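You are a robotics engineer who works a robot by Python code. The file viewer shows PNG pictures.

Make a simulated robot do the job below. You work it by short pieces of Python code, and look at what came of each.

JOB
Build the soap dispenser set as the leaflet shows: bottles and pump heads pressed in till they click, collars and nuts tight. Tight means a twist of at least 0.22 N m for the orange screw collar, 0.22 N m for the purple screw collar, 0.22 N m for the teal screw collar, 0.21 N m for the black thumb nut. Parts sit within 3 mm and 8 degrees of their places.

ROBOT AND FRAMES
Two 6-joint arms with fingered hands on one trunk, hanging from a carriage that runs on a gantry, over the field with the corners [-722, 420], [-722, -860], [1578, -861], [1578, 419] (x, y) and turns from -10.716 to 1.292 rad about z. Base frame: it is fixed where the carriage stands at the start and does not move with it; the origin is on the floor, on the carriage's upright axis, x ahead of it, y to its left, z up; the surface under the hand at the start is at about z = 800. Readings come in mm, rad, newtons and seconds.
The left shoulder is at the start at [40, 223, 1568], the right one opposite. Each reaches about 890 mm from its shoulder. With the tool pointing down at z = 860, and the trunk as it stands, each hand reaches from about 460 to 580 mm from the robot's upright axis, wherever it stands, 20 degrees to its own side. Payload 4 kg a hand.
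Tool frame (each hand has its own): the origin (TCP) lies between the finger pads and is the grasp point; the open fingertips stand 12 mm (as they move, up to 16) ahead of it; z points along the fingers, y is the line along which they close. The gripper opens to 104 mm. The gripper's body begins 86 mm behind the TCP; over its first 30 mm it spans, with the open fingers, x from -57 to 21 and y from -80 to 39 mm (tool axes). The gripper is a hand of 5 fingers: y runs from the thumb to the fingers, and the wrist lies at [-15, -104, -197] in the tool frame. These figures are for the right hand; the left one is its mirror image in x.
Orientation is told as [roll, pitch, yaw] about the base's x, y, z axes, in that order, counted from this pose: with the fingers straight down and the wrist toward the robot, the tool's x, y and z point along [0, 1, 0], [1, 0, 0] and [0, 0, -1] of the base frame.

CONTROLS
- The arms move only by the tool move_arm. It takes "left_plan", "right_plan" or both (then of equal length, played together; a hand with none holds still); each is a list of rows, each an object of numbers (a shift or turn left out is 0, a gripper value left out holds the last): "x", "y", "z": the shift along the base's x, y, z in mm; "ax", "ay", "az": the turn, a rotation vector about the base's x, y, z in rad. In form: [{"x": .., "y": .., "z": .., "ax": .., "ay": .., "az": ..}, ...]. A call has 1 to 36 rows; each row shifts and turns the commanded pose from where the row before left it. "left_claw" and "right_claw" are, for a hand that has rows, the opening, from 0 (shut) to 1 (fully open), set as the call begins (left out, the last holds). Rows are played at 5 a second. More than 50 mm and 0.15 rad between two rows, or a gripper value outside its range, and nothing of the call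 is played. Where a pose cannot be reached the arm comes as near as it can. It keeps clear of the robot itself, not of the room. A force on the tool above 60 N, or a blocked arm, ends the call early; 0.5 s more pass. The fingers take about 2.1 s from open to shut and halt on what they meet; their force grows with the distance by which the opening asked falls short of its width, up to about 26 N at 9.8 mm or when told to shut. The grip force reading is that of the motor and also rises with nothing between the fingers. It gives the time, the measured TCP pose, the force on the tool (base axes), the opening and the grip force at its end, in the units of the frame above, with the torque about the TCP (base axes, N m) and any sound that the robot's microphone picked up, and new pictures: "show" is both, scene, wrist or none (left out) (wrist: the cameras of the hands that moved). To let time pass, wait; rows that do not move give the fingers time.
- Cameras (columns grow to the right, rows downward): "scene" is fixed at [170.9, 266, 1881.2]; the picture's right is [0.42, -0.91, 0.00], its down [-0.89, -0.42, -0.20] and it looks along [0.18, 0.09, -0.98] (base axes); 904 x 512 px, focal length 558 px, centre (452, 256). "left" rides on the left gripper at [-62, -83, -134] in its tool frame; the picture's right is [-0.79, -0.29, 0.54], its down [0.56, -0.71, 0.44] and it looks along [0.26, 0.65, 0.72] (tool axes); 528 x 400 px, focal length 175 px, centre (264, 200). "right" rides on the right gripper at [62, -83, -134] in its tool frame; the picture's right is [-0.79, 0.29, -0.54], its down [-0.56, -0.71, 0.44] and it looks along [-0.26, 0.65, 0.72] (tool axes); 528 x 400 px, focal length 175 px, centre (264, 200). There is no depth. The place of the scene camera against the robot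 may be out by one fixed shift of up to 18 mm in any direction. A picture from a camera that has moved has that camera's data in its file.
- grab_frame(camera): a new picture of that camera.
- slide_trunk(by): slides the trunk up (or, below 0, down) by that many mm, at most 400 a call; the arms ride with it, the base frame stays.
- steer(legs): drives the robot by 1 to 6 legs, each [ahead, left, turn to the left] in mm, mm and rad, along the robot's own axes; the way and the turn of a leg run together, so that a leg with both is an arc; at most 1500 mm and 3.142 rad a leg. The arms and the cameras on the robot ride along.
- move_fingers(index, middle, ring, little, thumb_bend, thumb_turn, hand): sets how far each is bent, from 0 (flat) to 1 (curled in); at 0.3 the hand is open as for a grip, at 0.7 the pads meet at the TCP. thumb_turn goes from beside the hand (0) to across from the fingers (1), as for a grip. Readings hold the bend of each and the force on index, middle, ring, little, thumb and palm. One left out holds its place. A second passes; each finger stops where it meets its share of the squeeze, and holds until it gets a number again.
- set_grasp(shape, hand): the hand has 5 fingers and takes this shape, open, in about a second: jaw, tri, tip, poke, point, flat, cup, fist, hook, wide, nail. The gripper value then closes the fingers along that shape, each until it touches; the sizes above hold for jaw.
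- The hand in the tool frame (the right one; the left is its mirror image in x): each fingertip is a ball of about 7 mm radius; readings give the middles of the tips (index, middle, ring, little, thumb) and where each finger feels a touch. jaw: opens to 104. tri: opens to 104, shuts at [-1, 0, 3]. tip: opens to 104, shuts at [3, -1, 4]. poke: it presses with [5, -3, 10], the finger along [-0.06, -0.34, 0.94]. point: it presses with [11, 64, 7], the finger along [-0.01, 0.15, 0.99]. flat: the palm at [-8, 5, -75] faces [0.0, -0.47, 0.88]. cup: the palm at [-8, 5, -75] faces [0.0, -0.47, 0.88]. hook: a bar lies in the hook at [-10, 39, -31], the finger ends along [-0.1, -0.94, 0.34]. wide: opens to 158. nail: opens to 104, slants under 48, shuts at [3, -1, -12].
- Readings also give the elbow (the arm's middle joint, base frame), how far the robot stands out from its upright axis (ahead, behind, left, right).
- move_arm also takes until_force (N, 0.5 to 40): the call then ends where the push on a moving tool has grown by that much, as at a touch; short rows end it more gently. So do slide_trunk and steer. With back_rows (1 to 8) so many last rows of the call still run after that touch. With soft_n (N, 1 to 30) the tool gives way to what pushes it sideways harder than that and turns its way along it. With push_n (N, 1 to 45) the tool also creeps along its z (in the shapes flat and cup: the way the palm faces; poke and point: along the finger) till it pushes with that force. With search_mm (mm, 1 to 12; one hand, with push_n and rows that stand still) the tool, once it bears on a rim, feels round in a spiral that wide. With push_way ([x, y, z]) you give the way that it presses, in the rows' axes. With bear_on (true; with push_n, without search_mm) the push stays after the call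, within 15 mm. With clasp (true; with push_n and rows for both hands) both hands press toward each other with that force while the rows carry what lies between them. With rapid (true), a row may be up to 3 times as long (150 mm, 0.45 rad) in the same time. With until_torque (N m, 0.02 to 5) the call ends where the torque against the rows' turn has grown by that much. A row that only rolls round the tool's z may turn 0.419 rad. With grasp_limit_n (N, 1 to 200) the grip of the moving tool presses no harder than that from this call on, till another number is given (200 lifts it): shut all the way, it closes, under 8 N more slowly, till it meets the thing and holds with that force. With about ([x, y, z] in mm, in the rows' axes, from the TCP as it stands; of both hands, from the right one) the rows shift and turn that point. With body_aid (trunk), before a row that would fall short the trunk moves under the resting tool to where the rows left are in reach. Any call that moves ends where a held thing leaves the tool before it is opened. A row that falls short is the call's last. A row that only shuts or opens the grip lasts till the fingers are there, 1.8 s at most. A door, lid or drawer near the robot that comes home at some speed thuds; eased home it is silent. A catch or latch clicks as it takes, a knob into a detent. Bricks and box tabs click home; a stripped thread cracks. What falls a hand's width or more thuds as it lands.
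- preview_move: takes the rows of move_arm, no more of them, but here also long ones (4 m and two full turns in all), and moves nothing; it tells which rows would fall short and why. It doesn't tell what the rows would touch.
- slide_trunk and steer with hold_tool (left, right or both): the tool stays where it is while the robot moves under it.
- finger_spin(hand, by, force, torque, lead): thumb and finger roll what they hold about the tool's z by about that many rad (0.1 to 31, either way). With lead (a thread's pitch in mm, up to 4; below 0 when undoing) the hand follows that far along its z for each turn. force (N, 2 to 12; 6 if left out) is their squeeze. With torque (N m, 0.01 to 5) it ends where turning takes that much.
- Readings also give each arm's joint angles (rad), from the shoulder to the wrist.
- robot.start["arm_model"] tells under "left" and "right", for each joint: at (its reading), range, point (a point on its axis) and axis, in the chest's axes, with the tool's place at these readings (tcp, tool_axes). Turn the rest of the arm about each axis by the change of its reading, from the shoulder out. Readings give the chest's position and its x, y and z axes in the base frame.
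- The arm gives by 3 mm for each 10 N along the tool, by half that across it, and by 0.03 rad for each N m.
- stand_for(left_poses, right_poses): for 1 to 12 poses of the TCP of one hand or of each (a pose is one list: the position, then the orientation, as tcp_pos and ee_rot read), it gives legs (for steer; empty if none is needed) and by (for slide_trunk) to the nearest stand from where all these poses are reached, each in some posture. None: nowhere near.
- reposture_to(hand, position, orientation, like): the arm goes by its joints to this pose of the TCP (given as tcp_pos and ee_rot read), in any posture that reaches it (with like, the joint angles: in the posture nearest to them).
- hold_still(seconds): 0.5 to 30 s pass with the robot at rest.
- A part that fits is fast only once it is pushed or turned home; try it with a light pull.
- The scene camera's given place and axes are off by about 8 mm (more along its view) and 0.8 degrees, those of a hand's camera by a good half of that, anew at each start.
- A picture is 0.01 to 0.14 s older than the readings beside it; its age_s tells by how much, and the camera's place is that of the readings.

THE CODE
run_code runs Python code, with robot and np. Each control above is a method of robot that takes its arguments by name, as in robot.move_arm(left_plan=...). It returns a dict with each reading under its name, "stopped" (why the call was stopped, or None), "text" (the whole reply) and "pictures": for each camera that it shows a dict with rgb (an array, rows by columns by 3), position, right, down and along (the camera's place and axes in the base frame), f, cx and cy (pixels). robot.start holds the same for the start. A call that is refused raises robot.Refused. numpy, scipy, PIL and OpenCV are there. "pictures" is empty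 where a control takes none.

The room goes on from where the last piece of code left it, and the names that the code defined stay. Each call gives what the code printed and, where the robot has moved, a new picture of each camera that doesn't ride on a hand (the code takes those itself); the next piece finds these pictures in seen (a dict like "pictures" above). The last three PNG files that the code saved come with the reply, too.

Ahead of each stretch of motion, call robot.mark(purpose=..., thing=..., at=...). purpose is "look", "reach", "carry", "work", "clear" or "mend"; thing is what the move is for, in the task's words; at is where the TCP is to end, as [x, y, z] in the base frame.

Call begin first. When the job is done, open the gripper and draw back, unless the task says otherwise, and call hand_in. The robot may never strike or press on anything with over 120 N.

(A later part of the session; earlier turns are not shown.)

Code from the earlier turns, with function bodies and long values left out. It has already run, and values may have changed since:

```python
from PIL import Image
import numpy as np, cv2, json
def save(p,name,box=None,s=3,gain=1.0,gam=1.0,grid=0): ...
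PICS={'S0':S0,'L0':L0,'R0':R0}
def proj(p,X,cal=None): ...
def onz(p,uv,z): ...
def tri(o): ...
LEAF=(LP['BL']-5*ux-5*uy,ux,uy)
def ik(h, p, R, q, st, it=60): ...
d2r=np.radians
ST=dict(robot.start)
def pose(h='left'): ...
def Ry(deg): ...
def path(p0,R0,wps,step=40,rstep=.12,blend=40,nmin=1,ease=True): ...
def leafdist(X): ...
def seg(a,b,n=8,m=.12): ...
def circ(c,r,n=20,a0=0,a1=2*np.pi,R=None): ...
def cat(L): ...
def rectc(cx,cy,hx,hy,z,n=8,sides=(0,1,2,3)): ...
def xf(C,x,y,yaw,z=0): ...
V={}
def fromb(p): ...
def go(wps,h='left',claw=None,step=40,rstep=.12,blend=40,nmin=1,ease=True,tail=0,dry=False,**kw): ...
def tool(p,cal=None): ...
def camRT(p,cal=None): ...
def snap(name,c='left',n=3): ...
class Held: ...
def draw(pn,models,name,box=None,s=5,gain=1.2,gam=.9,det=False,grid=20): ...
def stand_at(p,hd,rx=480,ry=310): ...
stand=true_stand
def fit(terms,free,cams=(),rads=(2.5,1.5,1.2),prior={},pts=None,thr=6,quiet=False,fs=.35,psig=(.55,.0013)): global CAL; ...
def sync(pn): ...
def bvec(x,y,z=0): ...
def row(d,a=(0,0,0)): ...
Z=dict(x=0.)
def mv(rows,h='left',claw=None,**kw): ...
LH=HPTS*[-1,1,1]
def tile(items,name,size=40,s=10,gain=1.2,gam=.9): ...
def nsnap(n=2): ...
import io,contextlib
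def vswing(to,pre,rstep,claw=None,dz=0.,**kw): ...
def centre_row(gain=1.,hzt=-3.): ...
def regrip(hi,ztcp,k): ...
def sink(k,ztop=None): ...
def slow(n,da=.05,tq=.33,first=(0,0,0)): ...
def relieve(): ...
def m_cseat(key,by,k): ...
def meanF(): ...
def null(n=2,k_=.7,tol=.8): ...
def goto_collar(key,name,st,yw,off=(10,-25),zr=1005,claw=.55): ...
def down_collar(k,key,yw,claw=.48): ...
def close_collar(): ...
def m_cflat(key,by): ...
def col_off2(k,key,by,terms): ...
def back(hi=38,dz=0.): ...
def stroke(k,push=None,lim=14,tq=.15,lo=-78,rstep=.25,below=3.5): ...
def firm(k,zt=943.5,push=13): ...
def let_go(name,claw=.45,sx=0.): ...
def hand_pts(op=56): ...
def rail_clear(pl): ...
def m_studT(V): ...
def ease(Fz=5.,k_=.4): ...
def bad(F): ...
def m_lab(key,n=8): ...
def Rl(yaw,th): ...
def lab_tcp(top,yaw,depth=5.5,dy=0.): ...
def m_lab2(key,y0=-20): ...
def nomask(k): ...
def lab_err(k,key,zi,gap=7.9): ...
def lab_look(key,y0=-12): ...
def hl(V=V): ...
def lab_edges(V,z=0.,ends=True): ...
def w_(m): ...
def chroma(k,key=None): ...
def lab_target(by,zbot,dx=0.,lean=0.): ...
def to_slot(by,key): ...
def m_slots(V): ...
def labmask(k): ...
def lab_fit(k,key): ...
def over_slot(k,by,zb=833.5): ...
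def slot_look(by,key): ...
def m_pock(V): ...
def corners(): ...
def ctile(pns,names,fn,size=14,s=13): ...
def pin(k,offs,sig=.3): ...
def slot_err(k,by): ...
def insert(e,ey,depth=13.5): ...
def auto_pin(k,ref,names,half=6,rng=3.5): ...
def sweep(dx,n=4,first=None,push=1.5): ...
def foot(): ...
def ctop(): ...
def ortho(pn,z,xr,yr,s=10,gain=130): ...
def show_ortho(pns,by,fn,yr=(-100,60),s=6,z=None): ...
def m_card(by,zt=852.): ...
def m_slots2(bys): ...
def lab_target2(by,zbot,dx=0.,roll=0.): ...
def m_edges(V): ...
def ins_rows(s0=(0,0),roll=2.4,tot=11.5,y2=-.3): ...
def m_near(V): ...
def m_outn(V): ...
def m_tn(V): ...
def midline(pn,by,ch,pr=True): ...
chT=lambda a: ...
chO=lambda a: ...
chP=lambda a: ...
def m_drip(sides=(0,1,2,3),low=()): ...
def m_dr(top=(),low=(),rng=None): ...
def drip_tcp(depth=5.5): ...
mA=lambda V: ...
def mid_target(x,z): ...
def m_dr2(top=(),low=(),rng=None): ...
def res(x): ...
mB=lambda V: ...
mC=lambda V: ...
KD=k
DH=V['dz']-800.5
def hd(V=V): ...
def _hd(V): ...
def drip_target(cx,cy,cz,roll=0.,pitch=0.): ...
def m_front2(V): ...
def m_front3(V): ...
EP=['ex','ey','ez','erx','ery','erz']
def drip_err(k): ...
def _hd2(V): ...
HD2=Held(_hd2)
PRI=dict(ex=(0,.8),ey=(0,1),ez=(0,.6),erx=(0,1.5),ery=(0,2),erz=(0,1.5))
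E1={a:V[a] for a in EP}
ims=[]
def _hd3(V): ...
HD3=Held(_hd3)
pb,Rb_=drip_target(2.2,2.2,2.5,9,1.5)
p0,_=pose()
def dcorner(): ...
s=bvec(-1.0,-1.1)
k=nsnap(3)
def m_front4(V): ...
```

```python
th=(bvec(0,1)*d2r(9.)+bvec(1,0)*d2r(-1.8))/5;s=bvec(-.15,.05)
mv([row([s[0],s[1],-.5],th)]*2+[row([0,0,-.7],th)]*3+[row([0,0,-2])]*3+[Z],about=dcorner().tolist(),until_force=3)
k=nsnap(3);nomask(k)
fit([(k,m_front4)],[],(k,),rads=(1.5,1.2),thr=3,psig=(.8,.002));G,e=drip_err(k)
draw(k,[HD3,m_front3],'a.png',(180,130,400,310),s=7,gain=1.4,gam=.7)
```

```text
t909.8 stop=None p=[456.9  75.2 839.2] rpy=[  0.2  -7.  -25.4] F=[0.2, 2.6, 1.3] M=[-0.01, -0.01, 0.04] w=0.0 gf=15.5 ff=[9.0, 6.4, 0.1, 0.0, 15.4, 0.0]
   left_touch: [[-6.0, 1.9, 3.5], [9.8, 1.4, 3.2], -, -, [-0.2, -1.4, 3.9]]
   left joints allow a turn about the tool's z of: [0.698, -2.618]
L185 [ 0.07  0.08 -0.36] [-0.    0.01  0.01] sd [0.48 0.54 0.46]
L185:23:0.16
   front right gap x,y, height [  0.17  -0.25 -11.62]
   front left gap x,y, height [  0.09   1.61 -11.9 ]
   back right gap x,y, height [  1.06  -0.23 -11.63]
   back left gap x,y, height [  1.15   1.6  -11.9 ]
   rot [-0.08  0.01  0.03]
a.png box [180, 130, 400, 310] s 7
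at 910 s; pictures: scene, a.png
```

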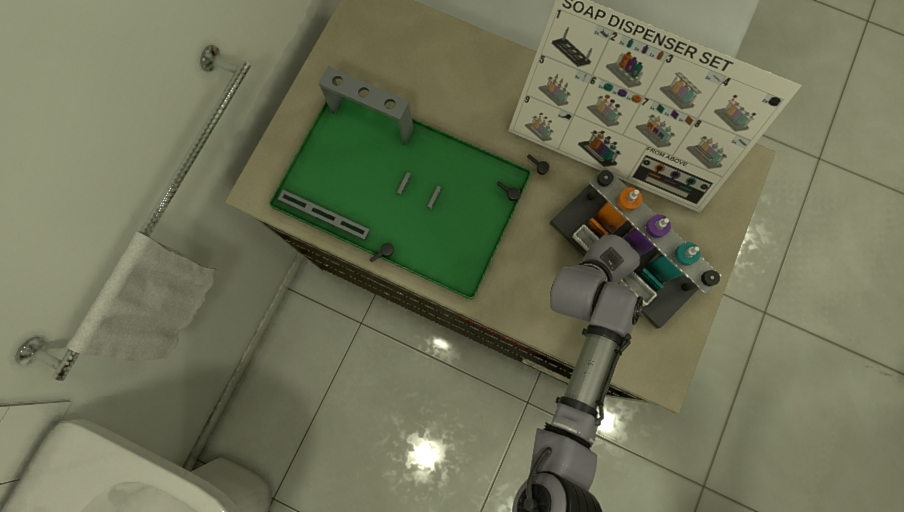

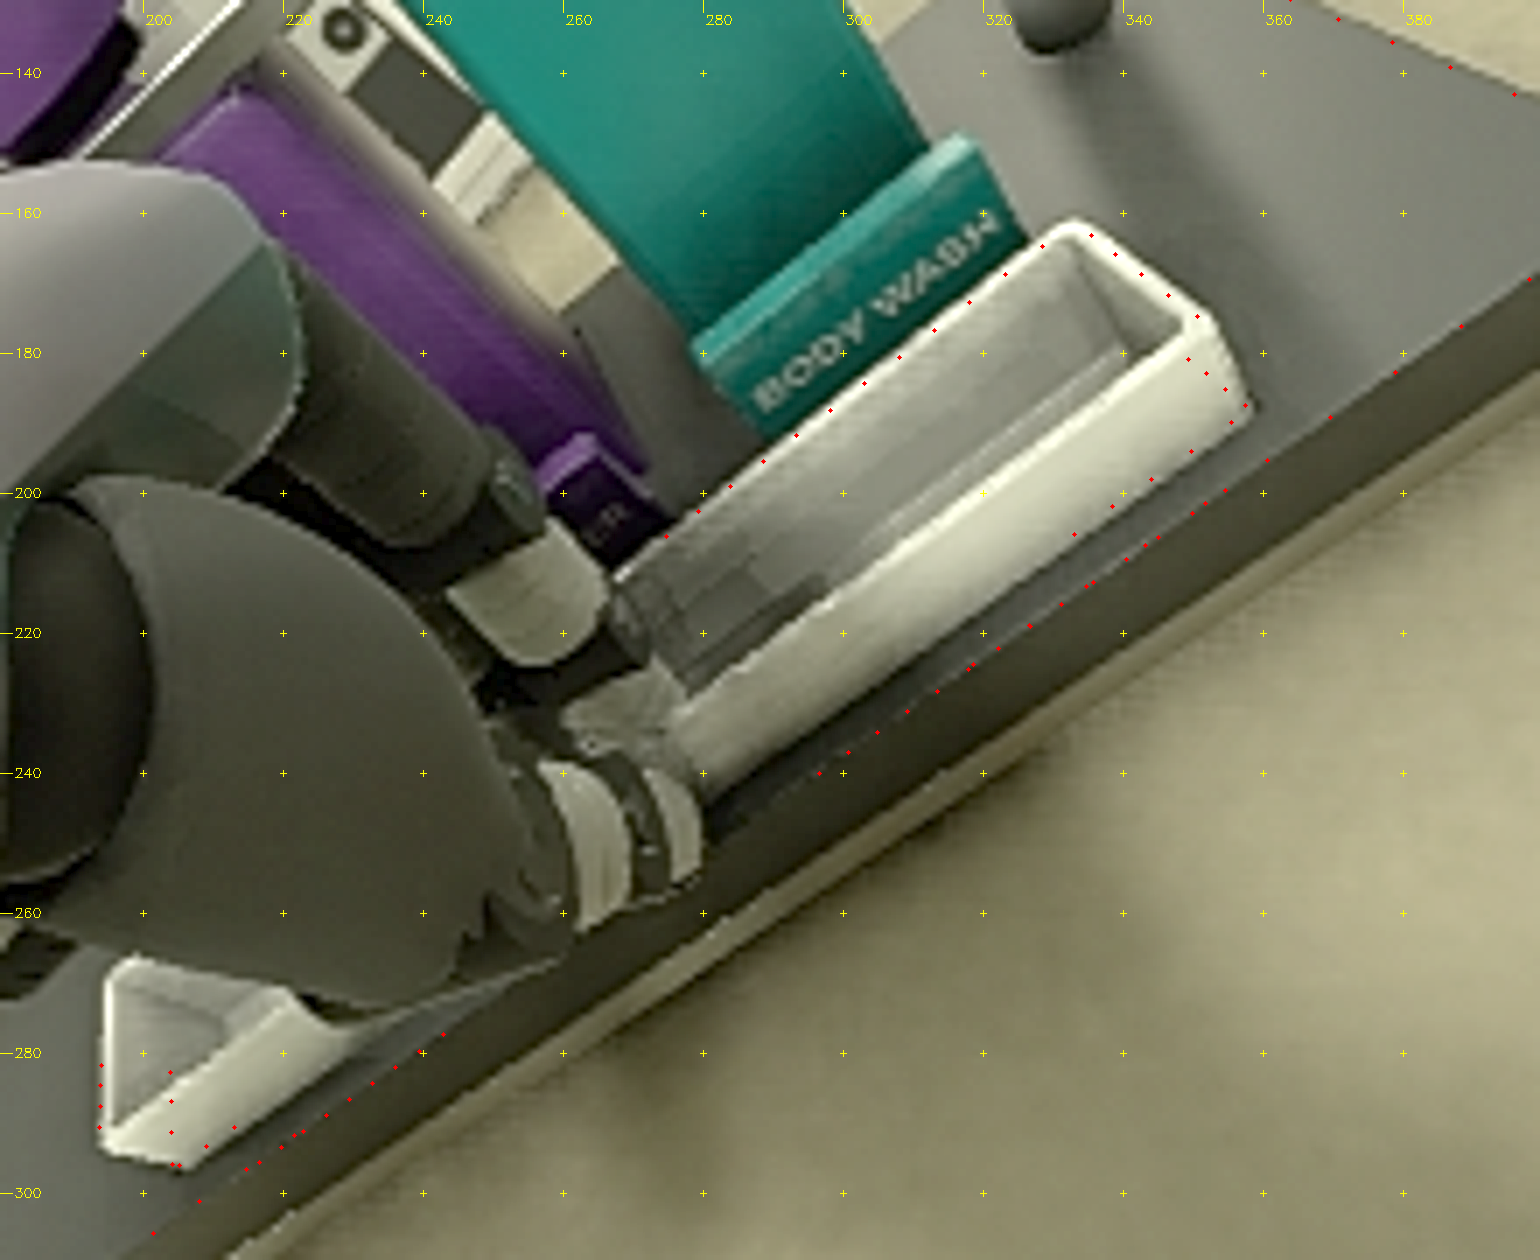

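```python
s=bvec(.2,.6)
mv([row([s[0],s[1],-1]),row([0,0,-1.2])],until_force=3)
robot.mark(purpose='clear',thing='drip tray',at=(pose()[0]+bvec(-20,0)+[0,0,50]).tolist())
mv([Z,Z],claw=.06)
k=nsnap(3);nomask(k);snap('S186','scene',4)
fit([(k,m_front4)],[],(k,),rads=(1.5,1.2),thr=3,psig=(.8,.002))
def m_dseat(V,z=808.6+26.9): return xf(rectc(V['tx'],0,V['dh'],V['dl'],z,14),V['bx'],V['by'],V['bw'])
draw(k,[m_dseat],'a.png',(180,130,400,310),s=6,gain=1.4,gam=.7)
ims=[]
for c in((540,165),(510,190),(384,252)):
    with contextlib.redirect_stdout(io.StringIO()): save(PICS['S186'],'/tmp/t.png',(c[0]-22,c[1]-22,c[0]+22,c[1]+22),s=12,gain=1.8,gam=.8,grid=10)
    ims.append(np.array(Image.open('/tmp/t.png')))
Image.fromarray(np.hstack(ims)).save('b.png')
```

```text
t911.0 stop=stopped in row 2 (left hand): the force on the tool changed by as much as was asked; the commanded pose now lies on the row's line, as far along as the tool got p=[458.2  75.8 839. ] rpy=[  0.1  -7.  -25.4] F=[0.3, 1.2, 0.9] M=[0.04, 0.01, 0.01] w=0.0 gf=16.3 ff=[8.8, 6.5, 0.0, 0.0, 16.3, 0.1]
   left_touch: [[-5.6, 1.9, 4.3], [9.6, 0.6, 3.8], -, -, [0.5, -1.9, 3.8]]
   left joints allow a turn about the tool's z of: [0.698, -2.618]
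   stopped in row 2 (left hand): the force on the tool changed by as much as was asked; the commanded pose now lies on the row's line, as far along as the tool got
t912.6 stop=None p=[459.   75.4 839.6] rpy=[  0.1  -7.2 -25.4] F=[-0.5, -0.4, 0.4] M=[-0.03, 0.02, 0.01] w=6.2 gf=0.0 ff=[0.0, 0.0, 0.0, 0.0, 0.1, 0.1]
   left_mean force: [-0.1, 0.23, 0.05]
   right_mean force: [0.01, 0.07, -0.06]
   left joints allow a turn about the tool's z of: [0.698, -2.618]
L186 [-0.11  0.16 -1.54] [-0.01  0.02 -0.  ] sd [0.18 0.32 0.25]
L186:34:0.11
a.png box [180, 130, 400, 310] s 6
at 913 s; pictures: scene, a.png, t.png, b.png
```

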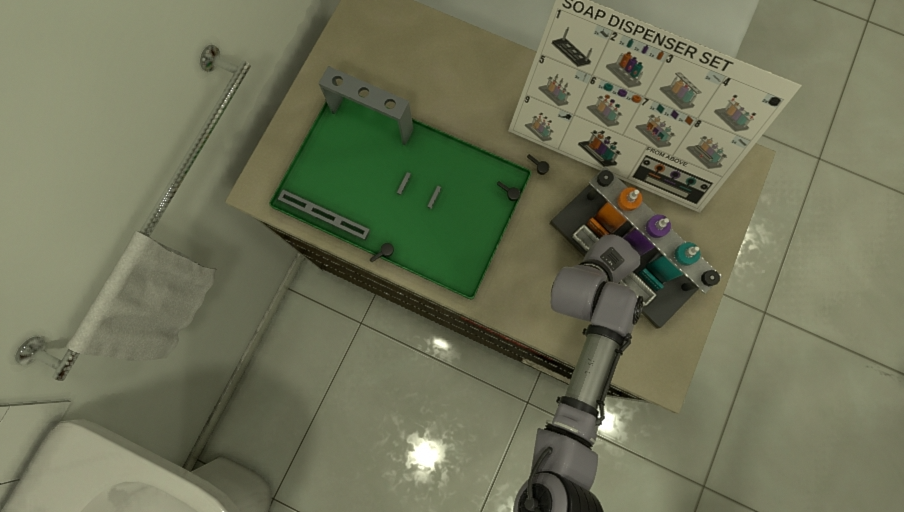

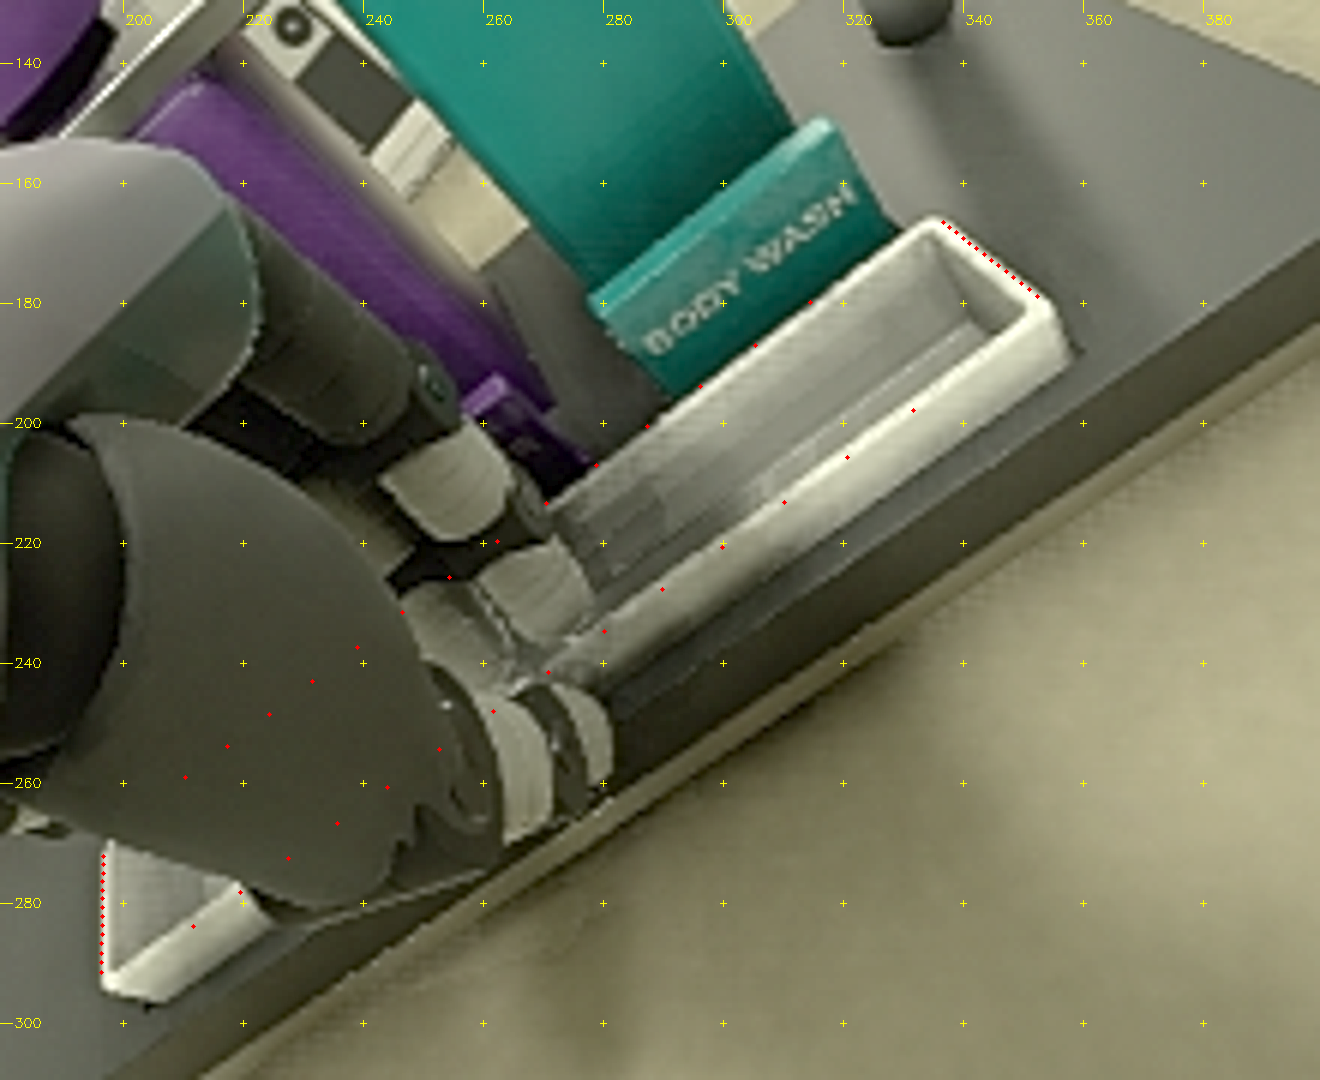

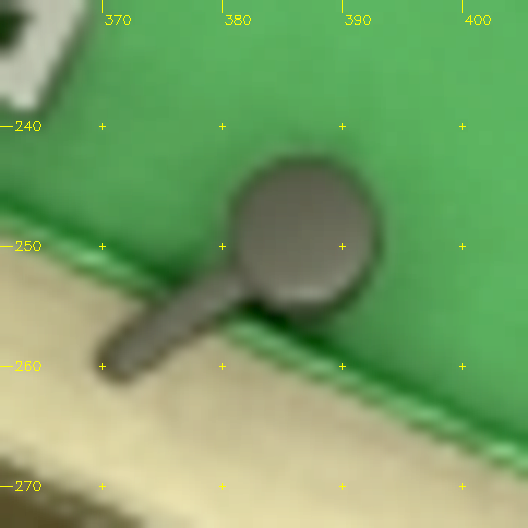

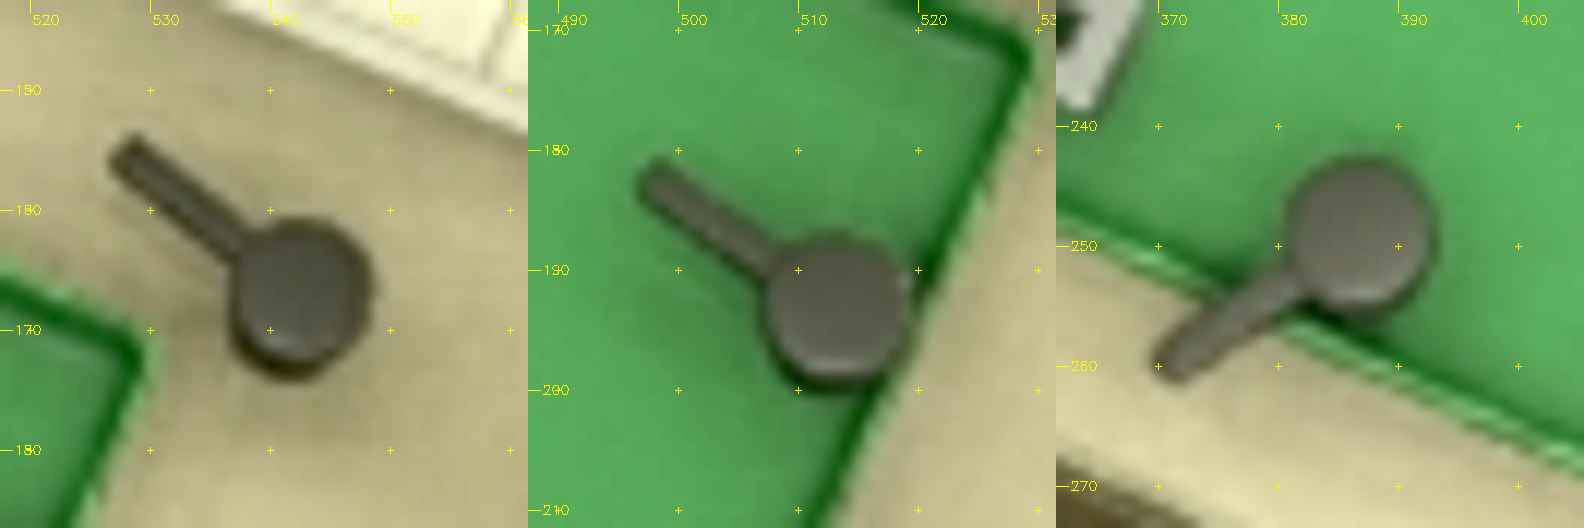

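```python
HH={'h1':(603,273,815),'h2':(527,305,819),'h3':(318,484,819)}
cand={}
for h_,c in HH.items():
    L=[]
    for n,p in PICS.items():
        if p.get('cam')!='left' or 'f32' not in p: continue
        R,t=camRT(p);q=(np.array(c)-t)@R
        if q[2]<30: continue
        u=proj(p,c)
        if 25<u[0]<503 and 20<u[1]<385 and not (u[0]<290 and 150<u[1]<305) and not(u[0]<175 and u[1]>150 and u[1]<400-(u[0]-60)*1.1):
            L.append((round(q[2]),n,round(np.degrees(np.arcsin((t[2]-c[2])/np.linalg.norm(t-c)))),round(np.degrees(np.arctan2(t[1]-c[1],t[0]-c[0])))))
    cand[h_]=sorted(L);print(h_,cand[h_][:22])
items=[(n,[],HH[h_]) for h_ in HH for n in [x[1] for x in cand[h_][:3]]]
def crop(pn,c,size=60,s=8,gain=170,gam=.6):
    u=proj(PICS[pn],c);M_=np.float32([[1/s,0,u[0]-size/2],[0,1/s,u[1]-size/2]])
    im=cv2.warpAffine(PICS[pn]['f32'],M_,(size*s,size*s),flags=cv2.INTER_CUBIC|cv2.WARP_INVERSE_MAP);im=(255*np.clip(im/gain,0,1)**gam).astype(np.uint8).copy();cv2.putText(im,pn,(2,16),0,.6,(255,255,0),1);return im
Image.fromarray(np.vstack([np.hstack([crop(n,c,70,6) for n,_,c in items[i:i+3]]) for i in(0,3,6)])).save('a.png')
```

```text
h1 [(209, 'L26', 28, 147), (237, 'L25', 34, 147), (238, 'L27', 34, 147), (266, 'L43', 54, -129), (272, 'L36', 54, -128), (272, 'L37', 52, -129), (273, 'L42', 53, -126), (280, 'L22', 44, -125), (287, 'L35', 55, -128), (288, 'L184', 22, -143), (293, 'L10', 30, -120), (294, 'L16', 38, -122), (295, 'L32', 39, -122), (296, 'L182', 25, -143), (297, 'L31', 38, -122), (298, 'L81', 48, -125), (303, 'L30', 40, -122), (305, 'L117', 46, -121), (305, 'L9', 32, -119), (307, 'L8', 33, -120), (309, 'L75', 42, -122), (310, 'L76', 41, -122)]
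h2 [(161, 'L34', 55, -127), (164, 'L26', 36, 142), (193, 'L25', 43, 142), (194, 'L27', 43, 142), (207, 'L186', 25, -126), (209, 'L185', 25, -126), (218, 'L184', 24, -130), (219, 'L42', 53, -102), (221, 'L183', 25, -130), (225, 'L182', 27, -130), (231, 'L35', 55, -104), (234, 'L41', 52, -100), (254, 'L117', 46, -103), (277, 'L18', 71, 153), (280, 'L82', 53, -106), (281, 'L39', 46, -98), (282, 'L24', 59, 141), (286, 'L40', 51, -93), (301, 'L6', 79, 165), (312, 'L101', 38, -102), (315, 'L20', 74, 155), (318, 'L21', 57, -106)]
h3 [(128, 'L141', 90, -8), (128, 'L142', 89, 42), (135, 'L140', 89, 25), (148, 'L139', 88, -8), (166, 'L143', 89, 43), (259, 'L14', 78, -53), (266, 'L177', 21, -100), (366, 'L110', 28, -66), (381, 'L90', 25, -72), (383, 'L0', 68, -131), (387, 'L89', 26, -72), (390, 'L121', 27, -65), (392, 'L119', 26, -65), (393, 'L120', 26, -65), (393, 'L153', 19, -73), (395, 'L113', 27, -65), (396, 'L112', 27, -65), (396, 'L116', 26, -65), (397, 'L118', 26, -65), (399, 'L114', 27, -65), (399, 'L115', 27, -65), (399, 'L88', 27, -72)]
at 913 s; pictures: a.png
```

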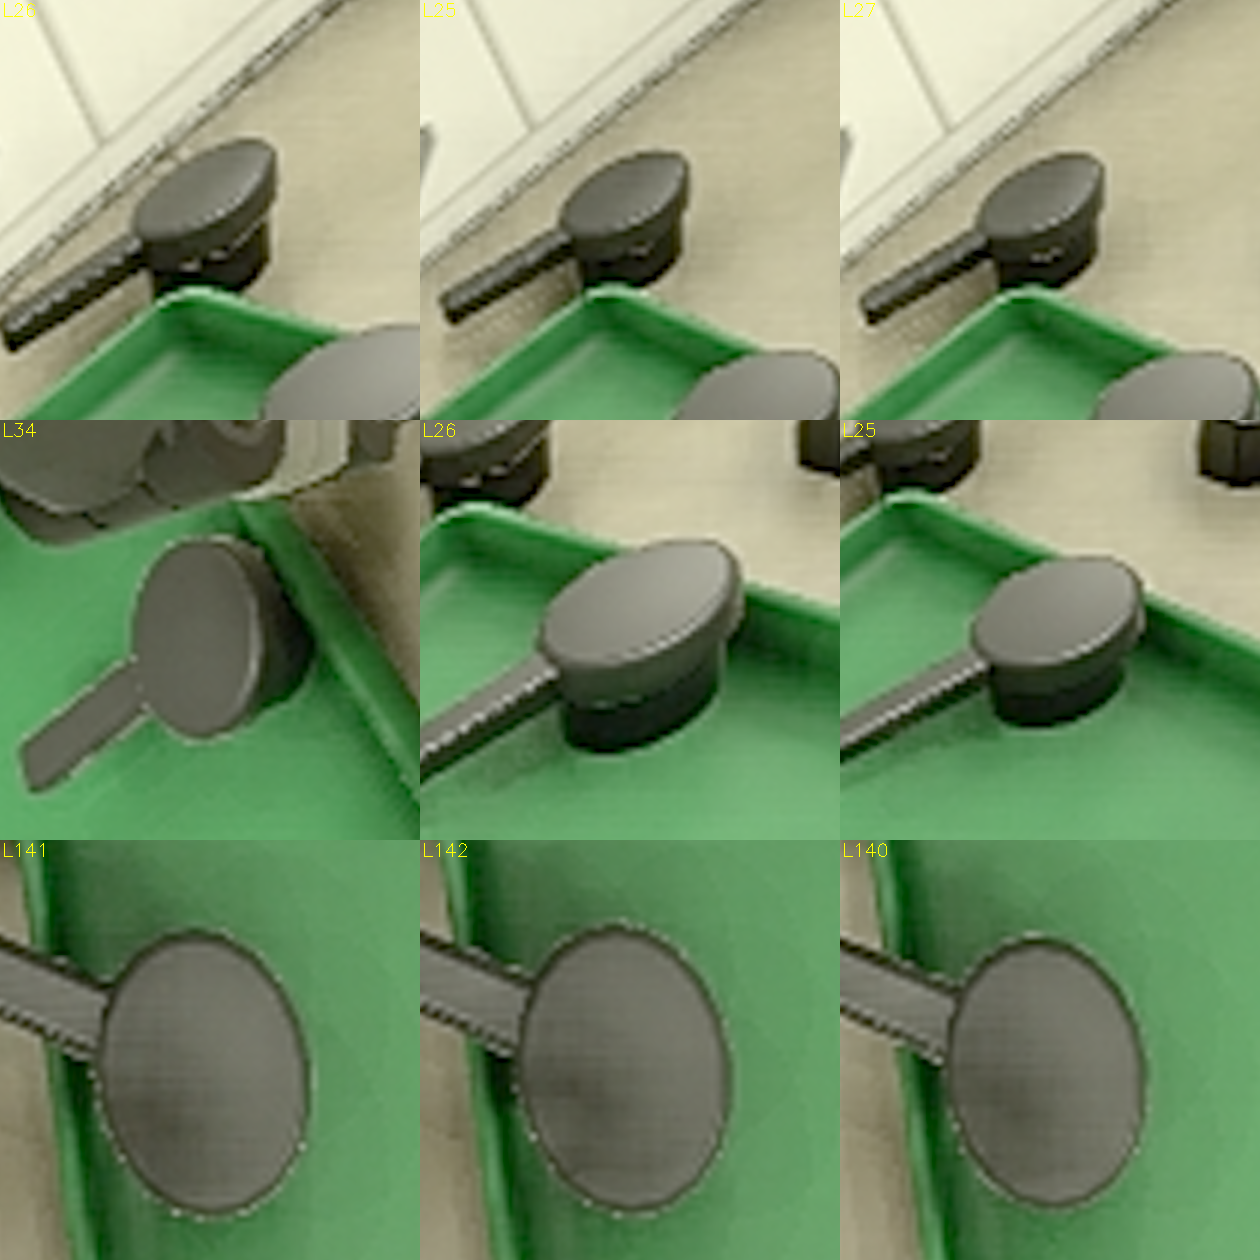

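```python
V.update(aR=12.,ar=10.6,aH=18.,ac=7.,aL=38.,aw=3.5,asz=2.,ast=5.)
FL={'h1':800.5,'h2':804.5,'h3':804.5}
for h_,u,u2 in(('h1',(542.7,166.3),(527.7,155)),('h2',(513.3,193),(497.7,182)),('h3',(386.8,249),(370.3,260.3))):
    c=onz(PICS['S186'],u,FL[h_]+18);t=onz(PICS['S186'],u2,FL[h_]+16);V[h_+'x'],V[h_+'y']=c[:2];V[h_+'w']=np.degrees(np.arctan2(*(t-c)[1::-1]));print(h_,c,V[h_+'w'],np.linalg.norm(t-c))
def head_local(V,az,el,parts='tsbp'):
    "outline of a head, underside at z=0, spout along +x; az = camera's azimuth in the head's axes"
    H=V['aH'];L=[];ok=lambda a:abs((a+np.pi)%(2*np.pi)-np.pi)>.5
    def arc(z,r,a0,a1,n):
        X,T=circ((0,0,z),r,n,a0,a1);m=np.array([ok(np.arctan2(x[1],x[0])) for x in X]);return X[m],T[m]
    if 't' in parts: L.append(arc(H-.3,V['aR']-.2,az+1.5,az+2*np.pi-1.35,14) if el<75 else arc(H-.6,V['aR'],0,2*np.pi,24))
    if 'c' in parts: L.append(arc(H-V['ac'],V['aR'],az-1.3,az+1.4,10))
    if 'b' in parts and el<62: L.append(circ((0,0,0),V['ar'],10,az-1.1,az+1.3))
    if 's' in parts and el<50:
        for s_ in(-1,1):
            a=az+s_*np.pi/2;c,s=np.cos(a),np.sin(a)
            if ok(a): L.append(seg((V['aR']*c,V['aR']*s,H-V['ac']+1),(V['aR']*c,V['aR']*s,H-1.5),3,0))
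            if ok(a) : L.append(seg((V['ar']*c,V['ar']*s,1),(V['ar']*c,V['ar']*s,5),3,0))
    if 'p' in parts:
        zt=H-V['asz'];zb=zt-V['ast'];w=V['aw'];sn=np.sign(np.sin(az))
        x0=V['aR']+(8 if abs(az%(2*np.pi)-np.pi)<1 else 4)
        L+=[seg((x0,-sn*w,zt),(V['aL']-2,-sn*w,zt),6,0),seg((x0,sn*w,zb if abs(np.sin(az))*np.cos(d2r(el))>.1 else zt),(V['aL']-2,sn*w,zb if abs(np.sin(az))*np.cos(d2r(el))>.1 else zt),6,0)]
        ze=zb if np.cos(az)>0 else zt;L.append(seg((V['aL'],-w+1,ze),(V['aL'],w-1,ze),2,0))
    return cat(L)
def m_head(h_,pn,parts='tsbp'):
    t=camRT(PICS[pn])[1];d=t-[V[h_+'x'],V[h_+'y'],FL[h_]+10];az=np.arctan2(d[1],d[0])-d2r(V[h_+'w']);el=np.degrees(np.arcsin(d[2]/np.linalg.norm(d)))
    return lambda V:xf(head_local(V,az,el,parts),V[h_+'x'],V[h_+'y'],V[h_+'w'],FL[h_])
TH=[(pn,m_head(h_,pn,pt)) for h_,pn,pt in [('h1','L26','tsp'),('h1','L25','tsp'),('h1','L43','tsbp'),('h1','L36','tsbp'),('h1','L160','tsbp'),('h1','S186','tp'),
   ('h2','L34','tp'),('h2','L26','tsbp'),('h2','L25','tsbp'),('h2','L27','tsbp'),('h2','L42','tp'),('h2','S186','tp'),('h3','L141','tp'),('h3','L139','tp'),('h3','L143','tp'),('h3','L14','tp'),('h3','S186','tp')]]
for pn,_ in TH:
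    if pn[0]=='L': nomask(pn)
HP=[h_+a for h_ in FL for a in'xyw']
fit(TH,HP,rads=(2,1.5),thr=5)
fit(TH,HP+['aR','ar','aH','aL','aw','asz','ast'],sorted({pn for pn,_ in TH if pn[0]=='L'}),rads=(1.5,1.2,1.2),thr=5,quiet=True)
print({a:round(V[a],2) for a in HP+['aR','ar','aH','aL','aw','asz','ast']})
hs=['h1']*6+['h2']*6+['h3']*5
tile([(pn,[m],(V[h_+'x'],V[h_+'y'],815)) for (pn,m),h_ in zip(TH,hs) if pn in('L26','L43','L160','L34','L25','L141','L14')][:9],'a.png',size=70,s=6,gain=1.5,gam=.7)
```

```text
h1 [605.18 274.09 818.5 ] 74.66454638037412 38.5981659559547
h2 [526.97 304.89 822.5 ] 77.285927077357 38.67319561790729
h3 [317.75 481.89 822.5 ] 149.90645924495925 38.73769229268162
h1x=605.74(0.15), h1y=274.15(0.16), h1w=73.61(0.41), h2x=528.03(0.14), h2y=304.59(0.15), h2w=78.28(0.36), h3x=317.43(0.11), h3y=482.40(0.08), h3w=150.40(0.26)
L26:23:0.75 L25:28:0.50 L43:33:0.13 L36:34:0.18 L160:46:0.16 S186:24:0.14 L34:20:0.63 L26:37:0.36 L25:37:0.20 L27:36:0.35 L42:22:0.28 S186:22:0.48 L141:25:0.38 L139:31:0.41 L143:28:0.29 L14:26:0.30 S186:34:0.44
{'h1x': np.float64(604.68), 'h1y': np.float64(273.8), 'h1w': np.float64(73.37), 'h2x': np.float64(527.0), 'h2y': np.float64(304.71), 'h2w': np.float64(78.27), 'h3x': np.float64(317.92), 'h3y': np.float64(482.49), 'h3w': np.float64(150.6), 'aR': np.float64(12.33), 'ar': np.float64(10.43), 'aH': np.float64(19.12), 'aL': np.float64(39.51), 'aw': np.float64(3.72), 'asz': np.float64(2.39), 'ast': np.float64(4.52)}
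at 913 s; pictures: t.png, a.png
```

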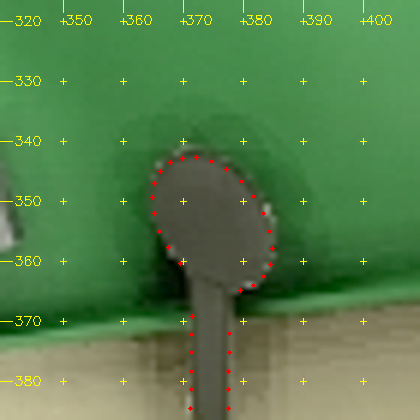

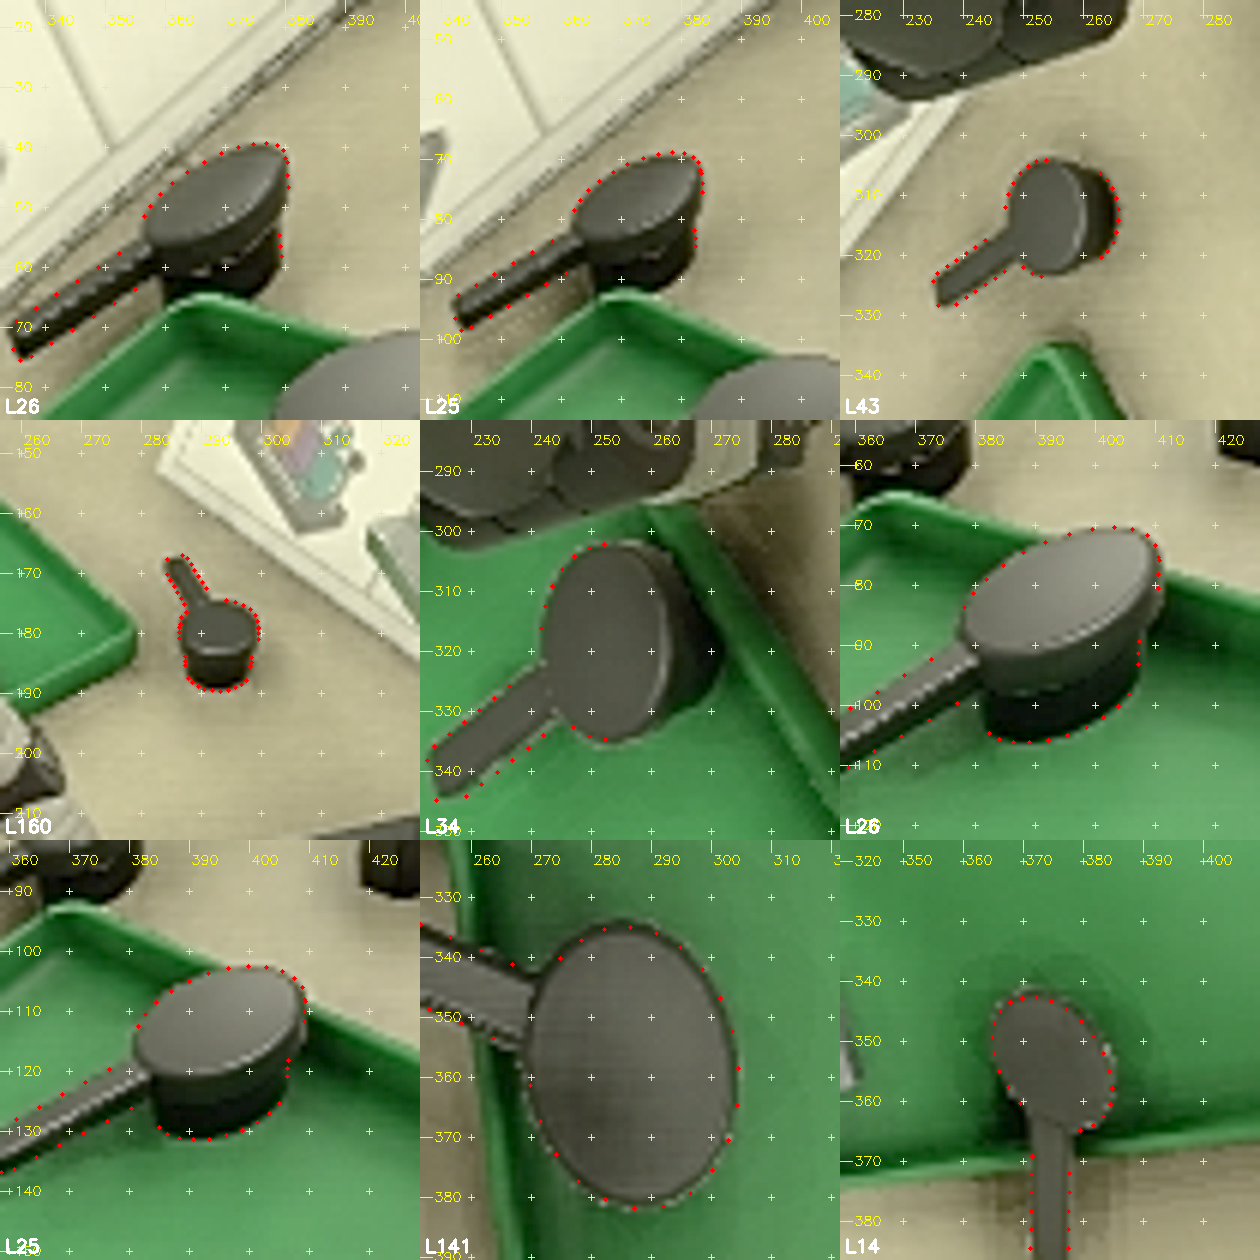

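```python
print(LH.shape,LH.min(0),LH.max(0))
# rim of the green tray: triangulate its back right corner top from two views
ims=[]
for pn,c in(('L26',(583,294,812)),('L160',(583,294,812)),('L165',(583,294,812))): ims.append(crop(pn,c,50,10,190,.7))
Image.fromarray(np.hstack(ims)).save('a.png')
for pn in('L26','L160','L165','S186'): print(pn,proj(PICS[pn],(583,294,812)).round(1))
CZ=stand()[3];q0=np.array(ST['left_joint angles'])
def head_pick(h_,phi): return np.array([V[h_+'x'],V[h_+'y'],FL[h_]+V['aH']-.7]),V[h_+'w']-90+phi
for phi in(-40,-20,0,15):
    g,yw=head_pick('h1',phi);print('phi',phi,'leaflet',round(leafdist(g+LH@Ry(yw).T)))
def eval_stand(st,h_,by,phi):
    g,yw=head_pick(h_,phi);P=fromb([0,by,983]);yp=V['bw']+90+phi
    q,e,m,_=ik('left',g+[0,0,60],Ry(yw),q0,st);worst=m;em=e
    for p,R in path(g+[0,0,60],Ry(yw),[(g,None),(g+[0,0,150],None),(P+[0,0,35],Ry(yp)),(P,None)],step=45,blend=1):
        q,e,m,_=ik('left',p,R,q,st,it=20);worst=min(worst,m);em=max(em,e)
    return worst if em<1 else -1
for h_,by in(('h1',-68),('h2',0),('h3',68)):
  for phi in(-20,0):
    R_=[]
    for x in(-150,-80,0,70):
        for y in(-250,-170,-90,-10,70):
            for hd_ in(-15,0,15):
                R_.append((round(eval_stand((x,y,d2r(hd_),CZ),h_,by,phi),2),x,y,hd_))
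    print(h_,phi,sorted(R_)[::-1][:9])
```

```text
(9, 3) [ -62.  -83. -134.] [55. 65.  4.]
L26 [365.   70.5]
L160 [277.5 180.9]
L165 [274.9 179.2]
S186 [528.8 172.9]
phi -40 leaflet 1
phi -20 leaflet 1
phi 0 leaflet 1
phi 15 leaflet 2
h1 -20 [(np.float64(0.12), 0, -170, -15), (-1, 70, 70, 15), (-1, 70, 70, 0), (-1, 70, 70, -15), (-1, 70, -10, 15), (-1, 70, -10, 0), (-1, 70, -10, -15), (-1, 70, -90, 15), (-1, 70, -90, 0)]
h1 0 [(np.float64(0.15), 0, -250, -15), (np.float64(0.12), 0, -170, -15), (np.float64(0.07), -80, -90, -15), (-1, 70, 70, 15), (-1, 70, 70, 0), (-1, 70, 70, -15), (-1, 70, -10, 15), (-1, 70, -10, 0), (-1, 70, -10, -15)]
h2 -20 [(np.float64(0.37), -80, -170, -15), (np.float64(0.23), -80, -90, -15), (np.float64(0.22), 70, -250, 0), (np.float64(0.17), -150, -10, -15), (np.float64(0.12), 0, -90, -15), (np.float64(0.08), -80, -10, -15), (np.float64(0.06), -150, 70, -15), (np.float64(0.04), 0, -170, 0), (-1, 70, 70, 15)]
h2 0 [(np.float64(0.29), -150, -90, -15), (np.float64(0.25), -80, -170, -15), (np.float64(0.22), 0, -250, 0), (np.float64(0.22), -80, -90, -15), (np.float64(0.18), 70, -250, 0), (np.float64(0.17), -150, -10, -15), (np.float64(0.12), 0, -90, -15), (np.float64(0.11), -80, -170, 0), (np.float64(0.08), -80, -10, -15)]
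h3 -20 [(np.float64(0.43), -80, -250, 0), (np.float64(0.3), -150, -170, 0), (np.float64(0.27), -80, -170, 0), (np.float64(0.17), -150, 70, -15), (np.float64(0.17), -150, -90, 0), (np.float64(0.13), 0, -250, 15), (np.float64(0.11), 70, -250, 15), (np.float64(0.11), -80, -90, 0), (np.float64(0.06), -150, -10, 0)]
h3 0 [(np.float64(0.39), -80, -250, 0), (np.float64(0.25), -150, -10, -15), (np.float64(0.24), -80, -170, 0), (np.float64(0.14), -150, 70, -15), (np.float64(0.11), 0, -250, 15), (np.float64(0.1), -80, -90, 0), (np.float64(0.09), -80, 70, -15), (np.float64(0.08), 70, -250, 15), (np.float64(0.02), -80, -170, 15)]
at 913 s; pictures: a.png
```

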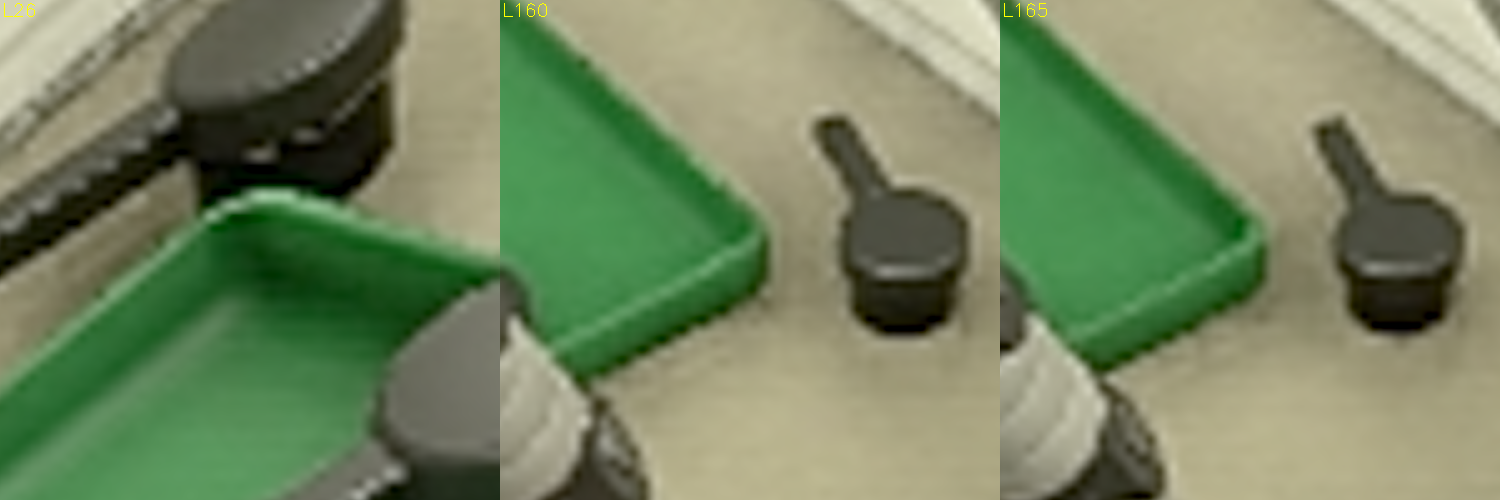

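```python
o,ux,uy=LEAF;print(o,ux,uy)
for z in(815,850,890,930):
    v=(z-o[2])/uy[2];u=(274-o[1]-v*uy[1])/ux[1];print(z,(o+u*ux+v*uy).round(1))
c=[tri([(PICS['L26'],np.array([365,70.5])+(np.array([275,190])-250)/10),(PICS['L160'],np.array([277.5,180.9])+(np.array([762,225])-[750,250])/10)])] if False else None
def best_q(p,R,st):
    out=[]
    for q in(q0,np.array([.02,.19,0,1.54,-.52,-1.15,1.85]),np.array([.2,.5,0,1.3,.3,-.9,.3])):
        q2,e,m,_=ik('left',p,R,q,st)
        if e<1: out.append((m,q2))
    return max(out,key=lambda a:a[0]) if out else(-1,None)
P=fromb([0,0,983])
for hd_ in(-21,-10,5):
  for rx,ry in((500,360),(560,360),(560,440),(620,380),(500,450)):
    st=stand_at(P,hd_,rx,ry);print(hd_,rx,ry,np.round(st[:2]),[round(best_q(P+[0,0,dz],Ry(yw),st)[0],2) for yw in(48,68,85) for dz in(0,35)])
print(best_q(P,Ry(68),stand_at(P,-21,500,360)),stand())
```

```text
[650.8  377.25 799.93] [-0. -1.  0.] [ 0.51 -0.    0.86]
815 [659.4 274.  815. ]
850 [679.9 274.  850. ]
890 [703.3 274.  890. ]
930 [726.8 274.  930. ]
-21 500 360 [ -57. -109.] [np.float64(0.36), np.float64(0.27), np.float64(0.21), np.float64(0.13), np.float64(0.06), -1]
-21 560 360 [-113.  -88.] [np.float64(0.39), np.float64(0.34), np.float64(0.28), np.float64(0.2), np.float64(0.15), np.float64(0.08)]
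-21 560 440 [-142. -162.] [np.float64(0.46), np.float64(0.37), np.float64(0.33), np.float64(0.25), np.float64(0.22), np.float64(0.14)]
-21 620 380 [-177.  -85.] [np.float64(0.43), np.float64(0.43), np.float64(0.41), np.float64(0.33), np.float64(0.33), np.float64(0.24)]
-21 500 450 [ -90. -193.] [np.float64(0.38), np.float64(0.28), np.float64(0.23), np.float64(0.15), np.float64(0.11), np.float64(0.03)]
-10 500 360 [ -16. -220.] [np.float64(0.41), np.float64(0.34), np.float64(0.29), np.float64(0.21), np.float64(0.15), np.float64(0.08)]
-10 560 360 [ -76. -210.] [np.float64(0.41), np.float64(0.41), np.float64(0.36), np.float64(0.28), np.float64(0.23), np.float64(0.16)]
-10 560 440 [ -89. -288.] [np.float64(0.53), np.float64(0.44), np.float64(0.4), np.float64(0.32), np.float64(0.29), np.float64(0.21)]
-10 620 380 [-138. -219.] [np.float64(0.45), np.float64(0.45), np.float64(0.42), np.float64(0.4), np.float64(0.38), np.float64(0.3)]
-10 500 450 [ -32. -309.] [np.float64(0.45), np.float64(0.36), np.float64(0.31), np.float64(0.23), np.float64(0.19), np.float64(0.11)]
5 500 360 [  72. -354.] [np.float64(0.47), np.float64(0.4), np.float64(0.4), np.float64(0.31), np.float64(0.28), np.float64(0.2)]
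5 560 360 [  12. -360.] [np.float64(0.46), np.float64(0.46), np.float64(0.4), np.float64(0.38), np.float64(0.35), np.float64(0.27)]
5 560 440 [  19. -439.] [np.float64(0.61), np.float64(0.51), np.float64(0.5), np.float64(0.41), np.float64(0.39), np.float64(0.31)]
5 620 380 [ -46. -385.] [np.float64(0.49), np.float64(0.49), np.float64(0.44), np.float64(0.44), np.float64(0.41), np.float64(0.39)]
5 500 450 [  80. -444.] [np.float64(0.55), np.float64(0.45), np.float64(0.42), np.float64(0.32), np.float64(0.3), np.float64(0.21)]
(np.float64(0.20505438773861173), array([ 0.36, -0.04,  0.  ,  1.51, -0.71, -1.8 ,  1.37])) (-151.4, -315.3, -0.20861385515388906, 1390.8)
at 913 s; pictures: none, as the robot has not moved
```

```python
import time
def marg(st,h_,by,phi):
    g,yw=head_pick(h_,phi);P=fromb([0,by,983]);yp=V['bw']+90+phi;w=9
    for p,y_,q in((g,yw,np.array([.6,.3,0,.8,.3,-.6,-.2+d2r(yw)])),(P+[0,0,25],yp,np.array([.36,.1,0,1.4,-.6,-1.6,1.3]))):
        q2,e,m,_=ik('left',p,Ry(y_),q,st,it=25)
        if e>1: return -1
        w=min(w,m)
    return w
t0=time.time();RES={}
for dzt in(0,50):
  for hd_ in(-20,-10,0):
    for x in(-120,-70,-20,30):
      for y in(-240,-190,-140,-90,-40):
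        st=(x,y,d2r(hd_),CZ+dzt)
        RES[(dzt,hd_,x,y)]=[round(marg(st,h_,by,phi),2) for h_,by,phi in(('h1',-68,-20),('h1',68,-20),('h2',0,-20),('h3',68,0),('h3',-68,0))]
print(time.time()-t0)
for key_,f in(('h1',lambda v:max(v[:2])),('h1+h2',lambda v:min(max(v[:2]),v[2])),('h2+h3',lambda v:min(v[2],max(v[3:]))),('all',lambda v:max(min(v[0],v[2],v[3]),min(v[1],v[2],v[4])))):
    print(key_)
    for s_ in sorted(RES,key=lambda s:-f(RES[s]))[:5]: print('  ',s_,[float(a) for a in RES[s_]])
```

```text
8.948765993118286
h1
   (50, -20, -20, -90) [0.07, 0.41, 0.27, 0.25, 0.08]
   (50, -20, 30, -90) [-1.0, 0.38, 0.19, 0.21, -1.0]
   (0, -10, -20, -140) [-1.0, 0.37, 0.18, 0.27, -1.0]
   (50, -20, 30, -140) [0.1, 0.36, 0.34, 0.19, 0.1]
   (0, -20, -70, -40) [0.04, 0.35, 0.21, 0.21, 0.06]
h1+h2
   (50, -20, 30, -190) [0.26, 0.34, 0.36, 0.19, 0.23]
   (50, -20, 30, -140) [0.1, 0.36, 0.34, 0.19, 0.1]
   (0, -20, -70, -90) [0.14, 0.33, 0.32, 0.2, 0.14]
   (0, -10, 30, -190) [0.02, 0.33, 0.27, 0.2, 0.02]
   (50, -20, -20, -90) [0.07, 0.41, 0.27, 0.25, 0.08]
h2+h3
   (50, -20, -70, -140) [-1.0, -1.0, 0.43, 0.31, 0.26]
   (50, -20, -70, -90) [-1.0, -1.0, 0.33, 0.31, 0.16]
   (0, -20, -120, -140) [-1.0, -1.0, 0.37, 0.29, 0.21]
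   (0, -20, -120, -90) [-1.0, -1.0, 0.37, 0.29, 0.21]
   (50, -20, -120, -40) [-1.0, -1.0, 0.28, 0.4, 0.15]
all
   (50, -20, 30, -190) [0.26, 0.34, 0.36, 0.19, 0.23]
   (0, -20, -70, -90) [0.14, 0.33, 0.32, 0.2, 0.14]
   (0, -20, -20, -140) [0.17, 0.26, 0.26, 0.12, 0.13]
   (50, -20, 30, -140) [0.1, 0.36, 0.34, 0.19, 0.1]
   (0, -20, 30, -240) [0.21, 0.31, 0.2, 0.08, 0.06]
at 913 s; pictures: none, as the robot has not moved
```

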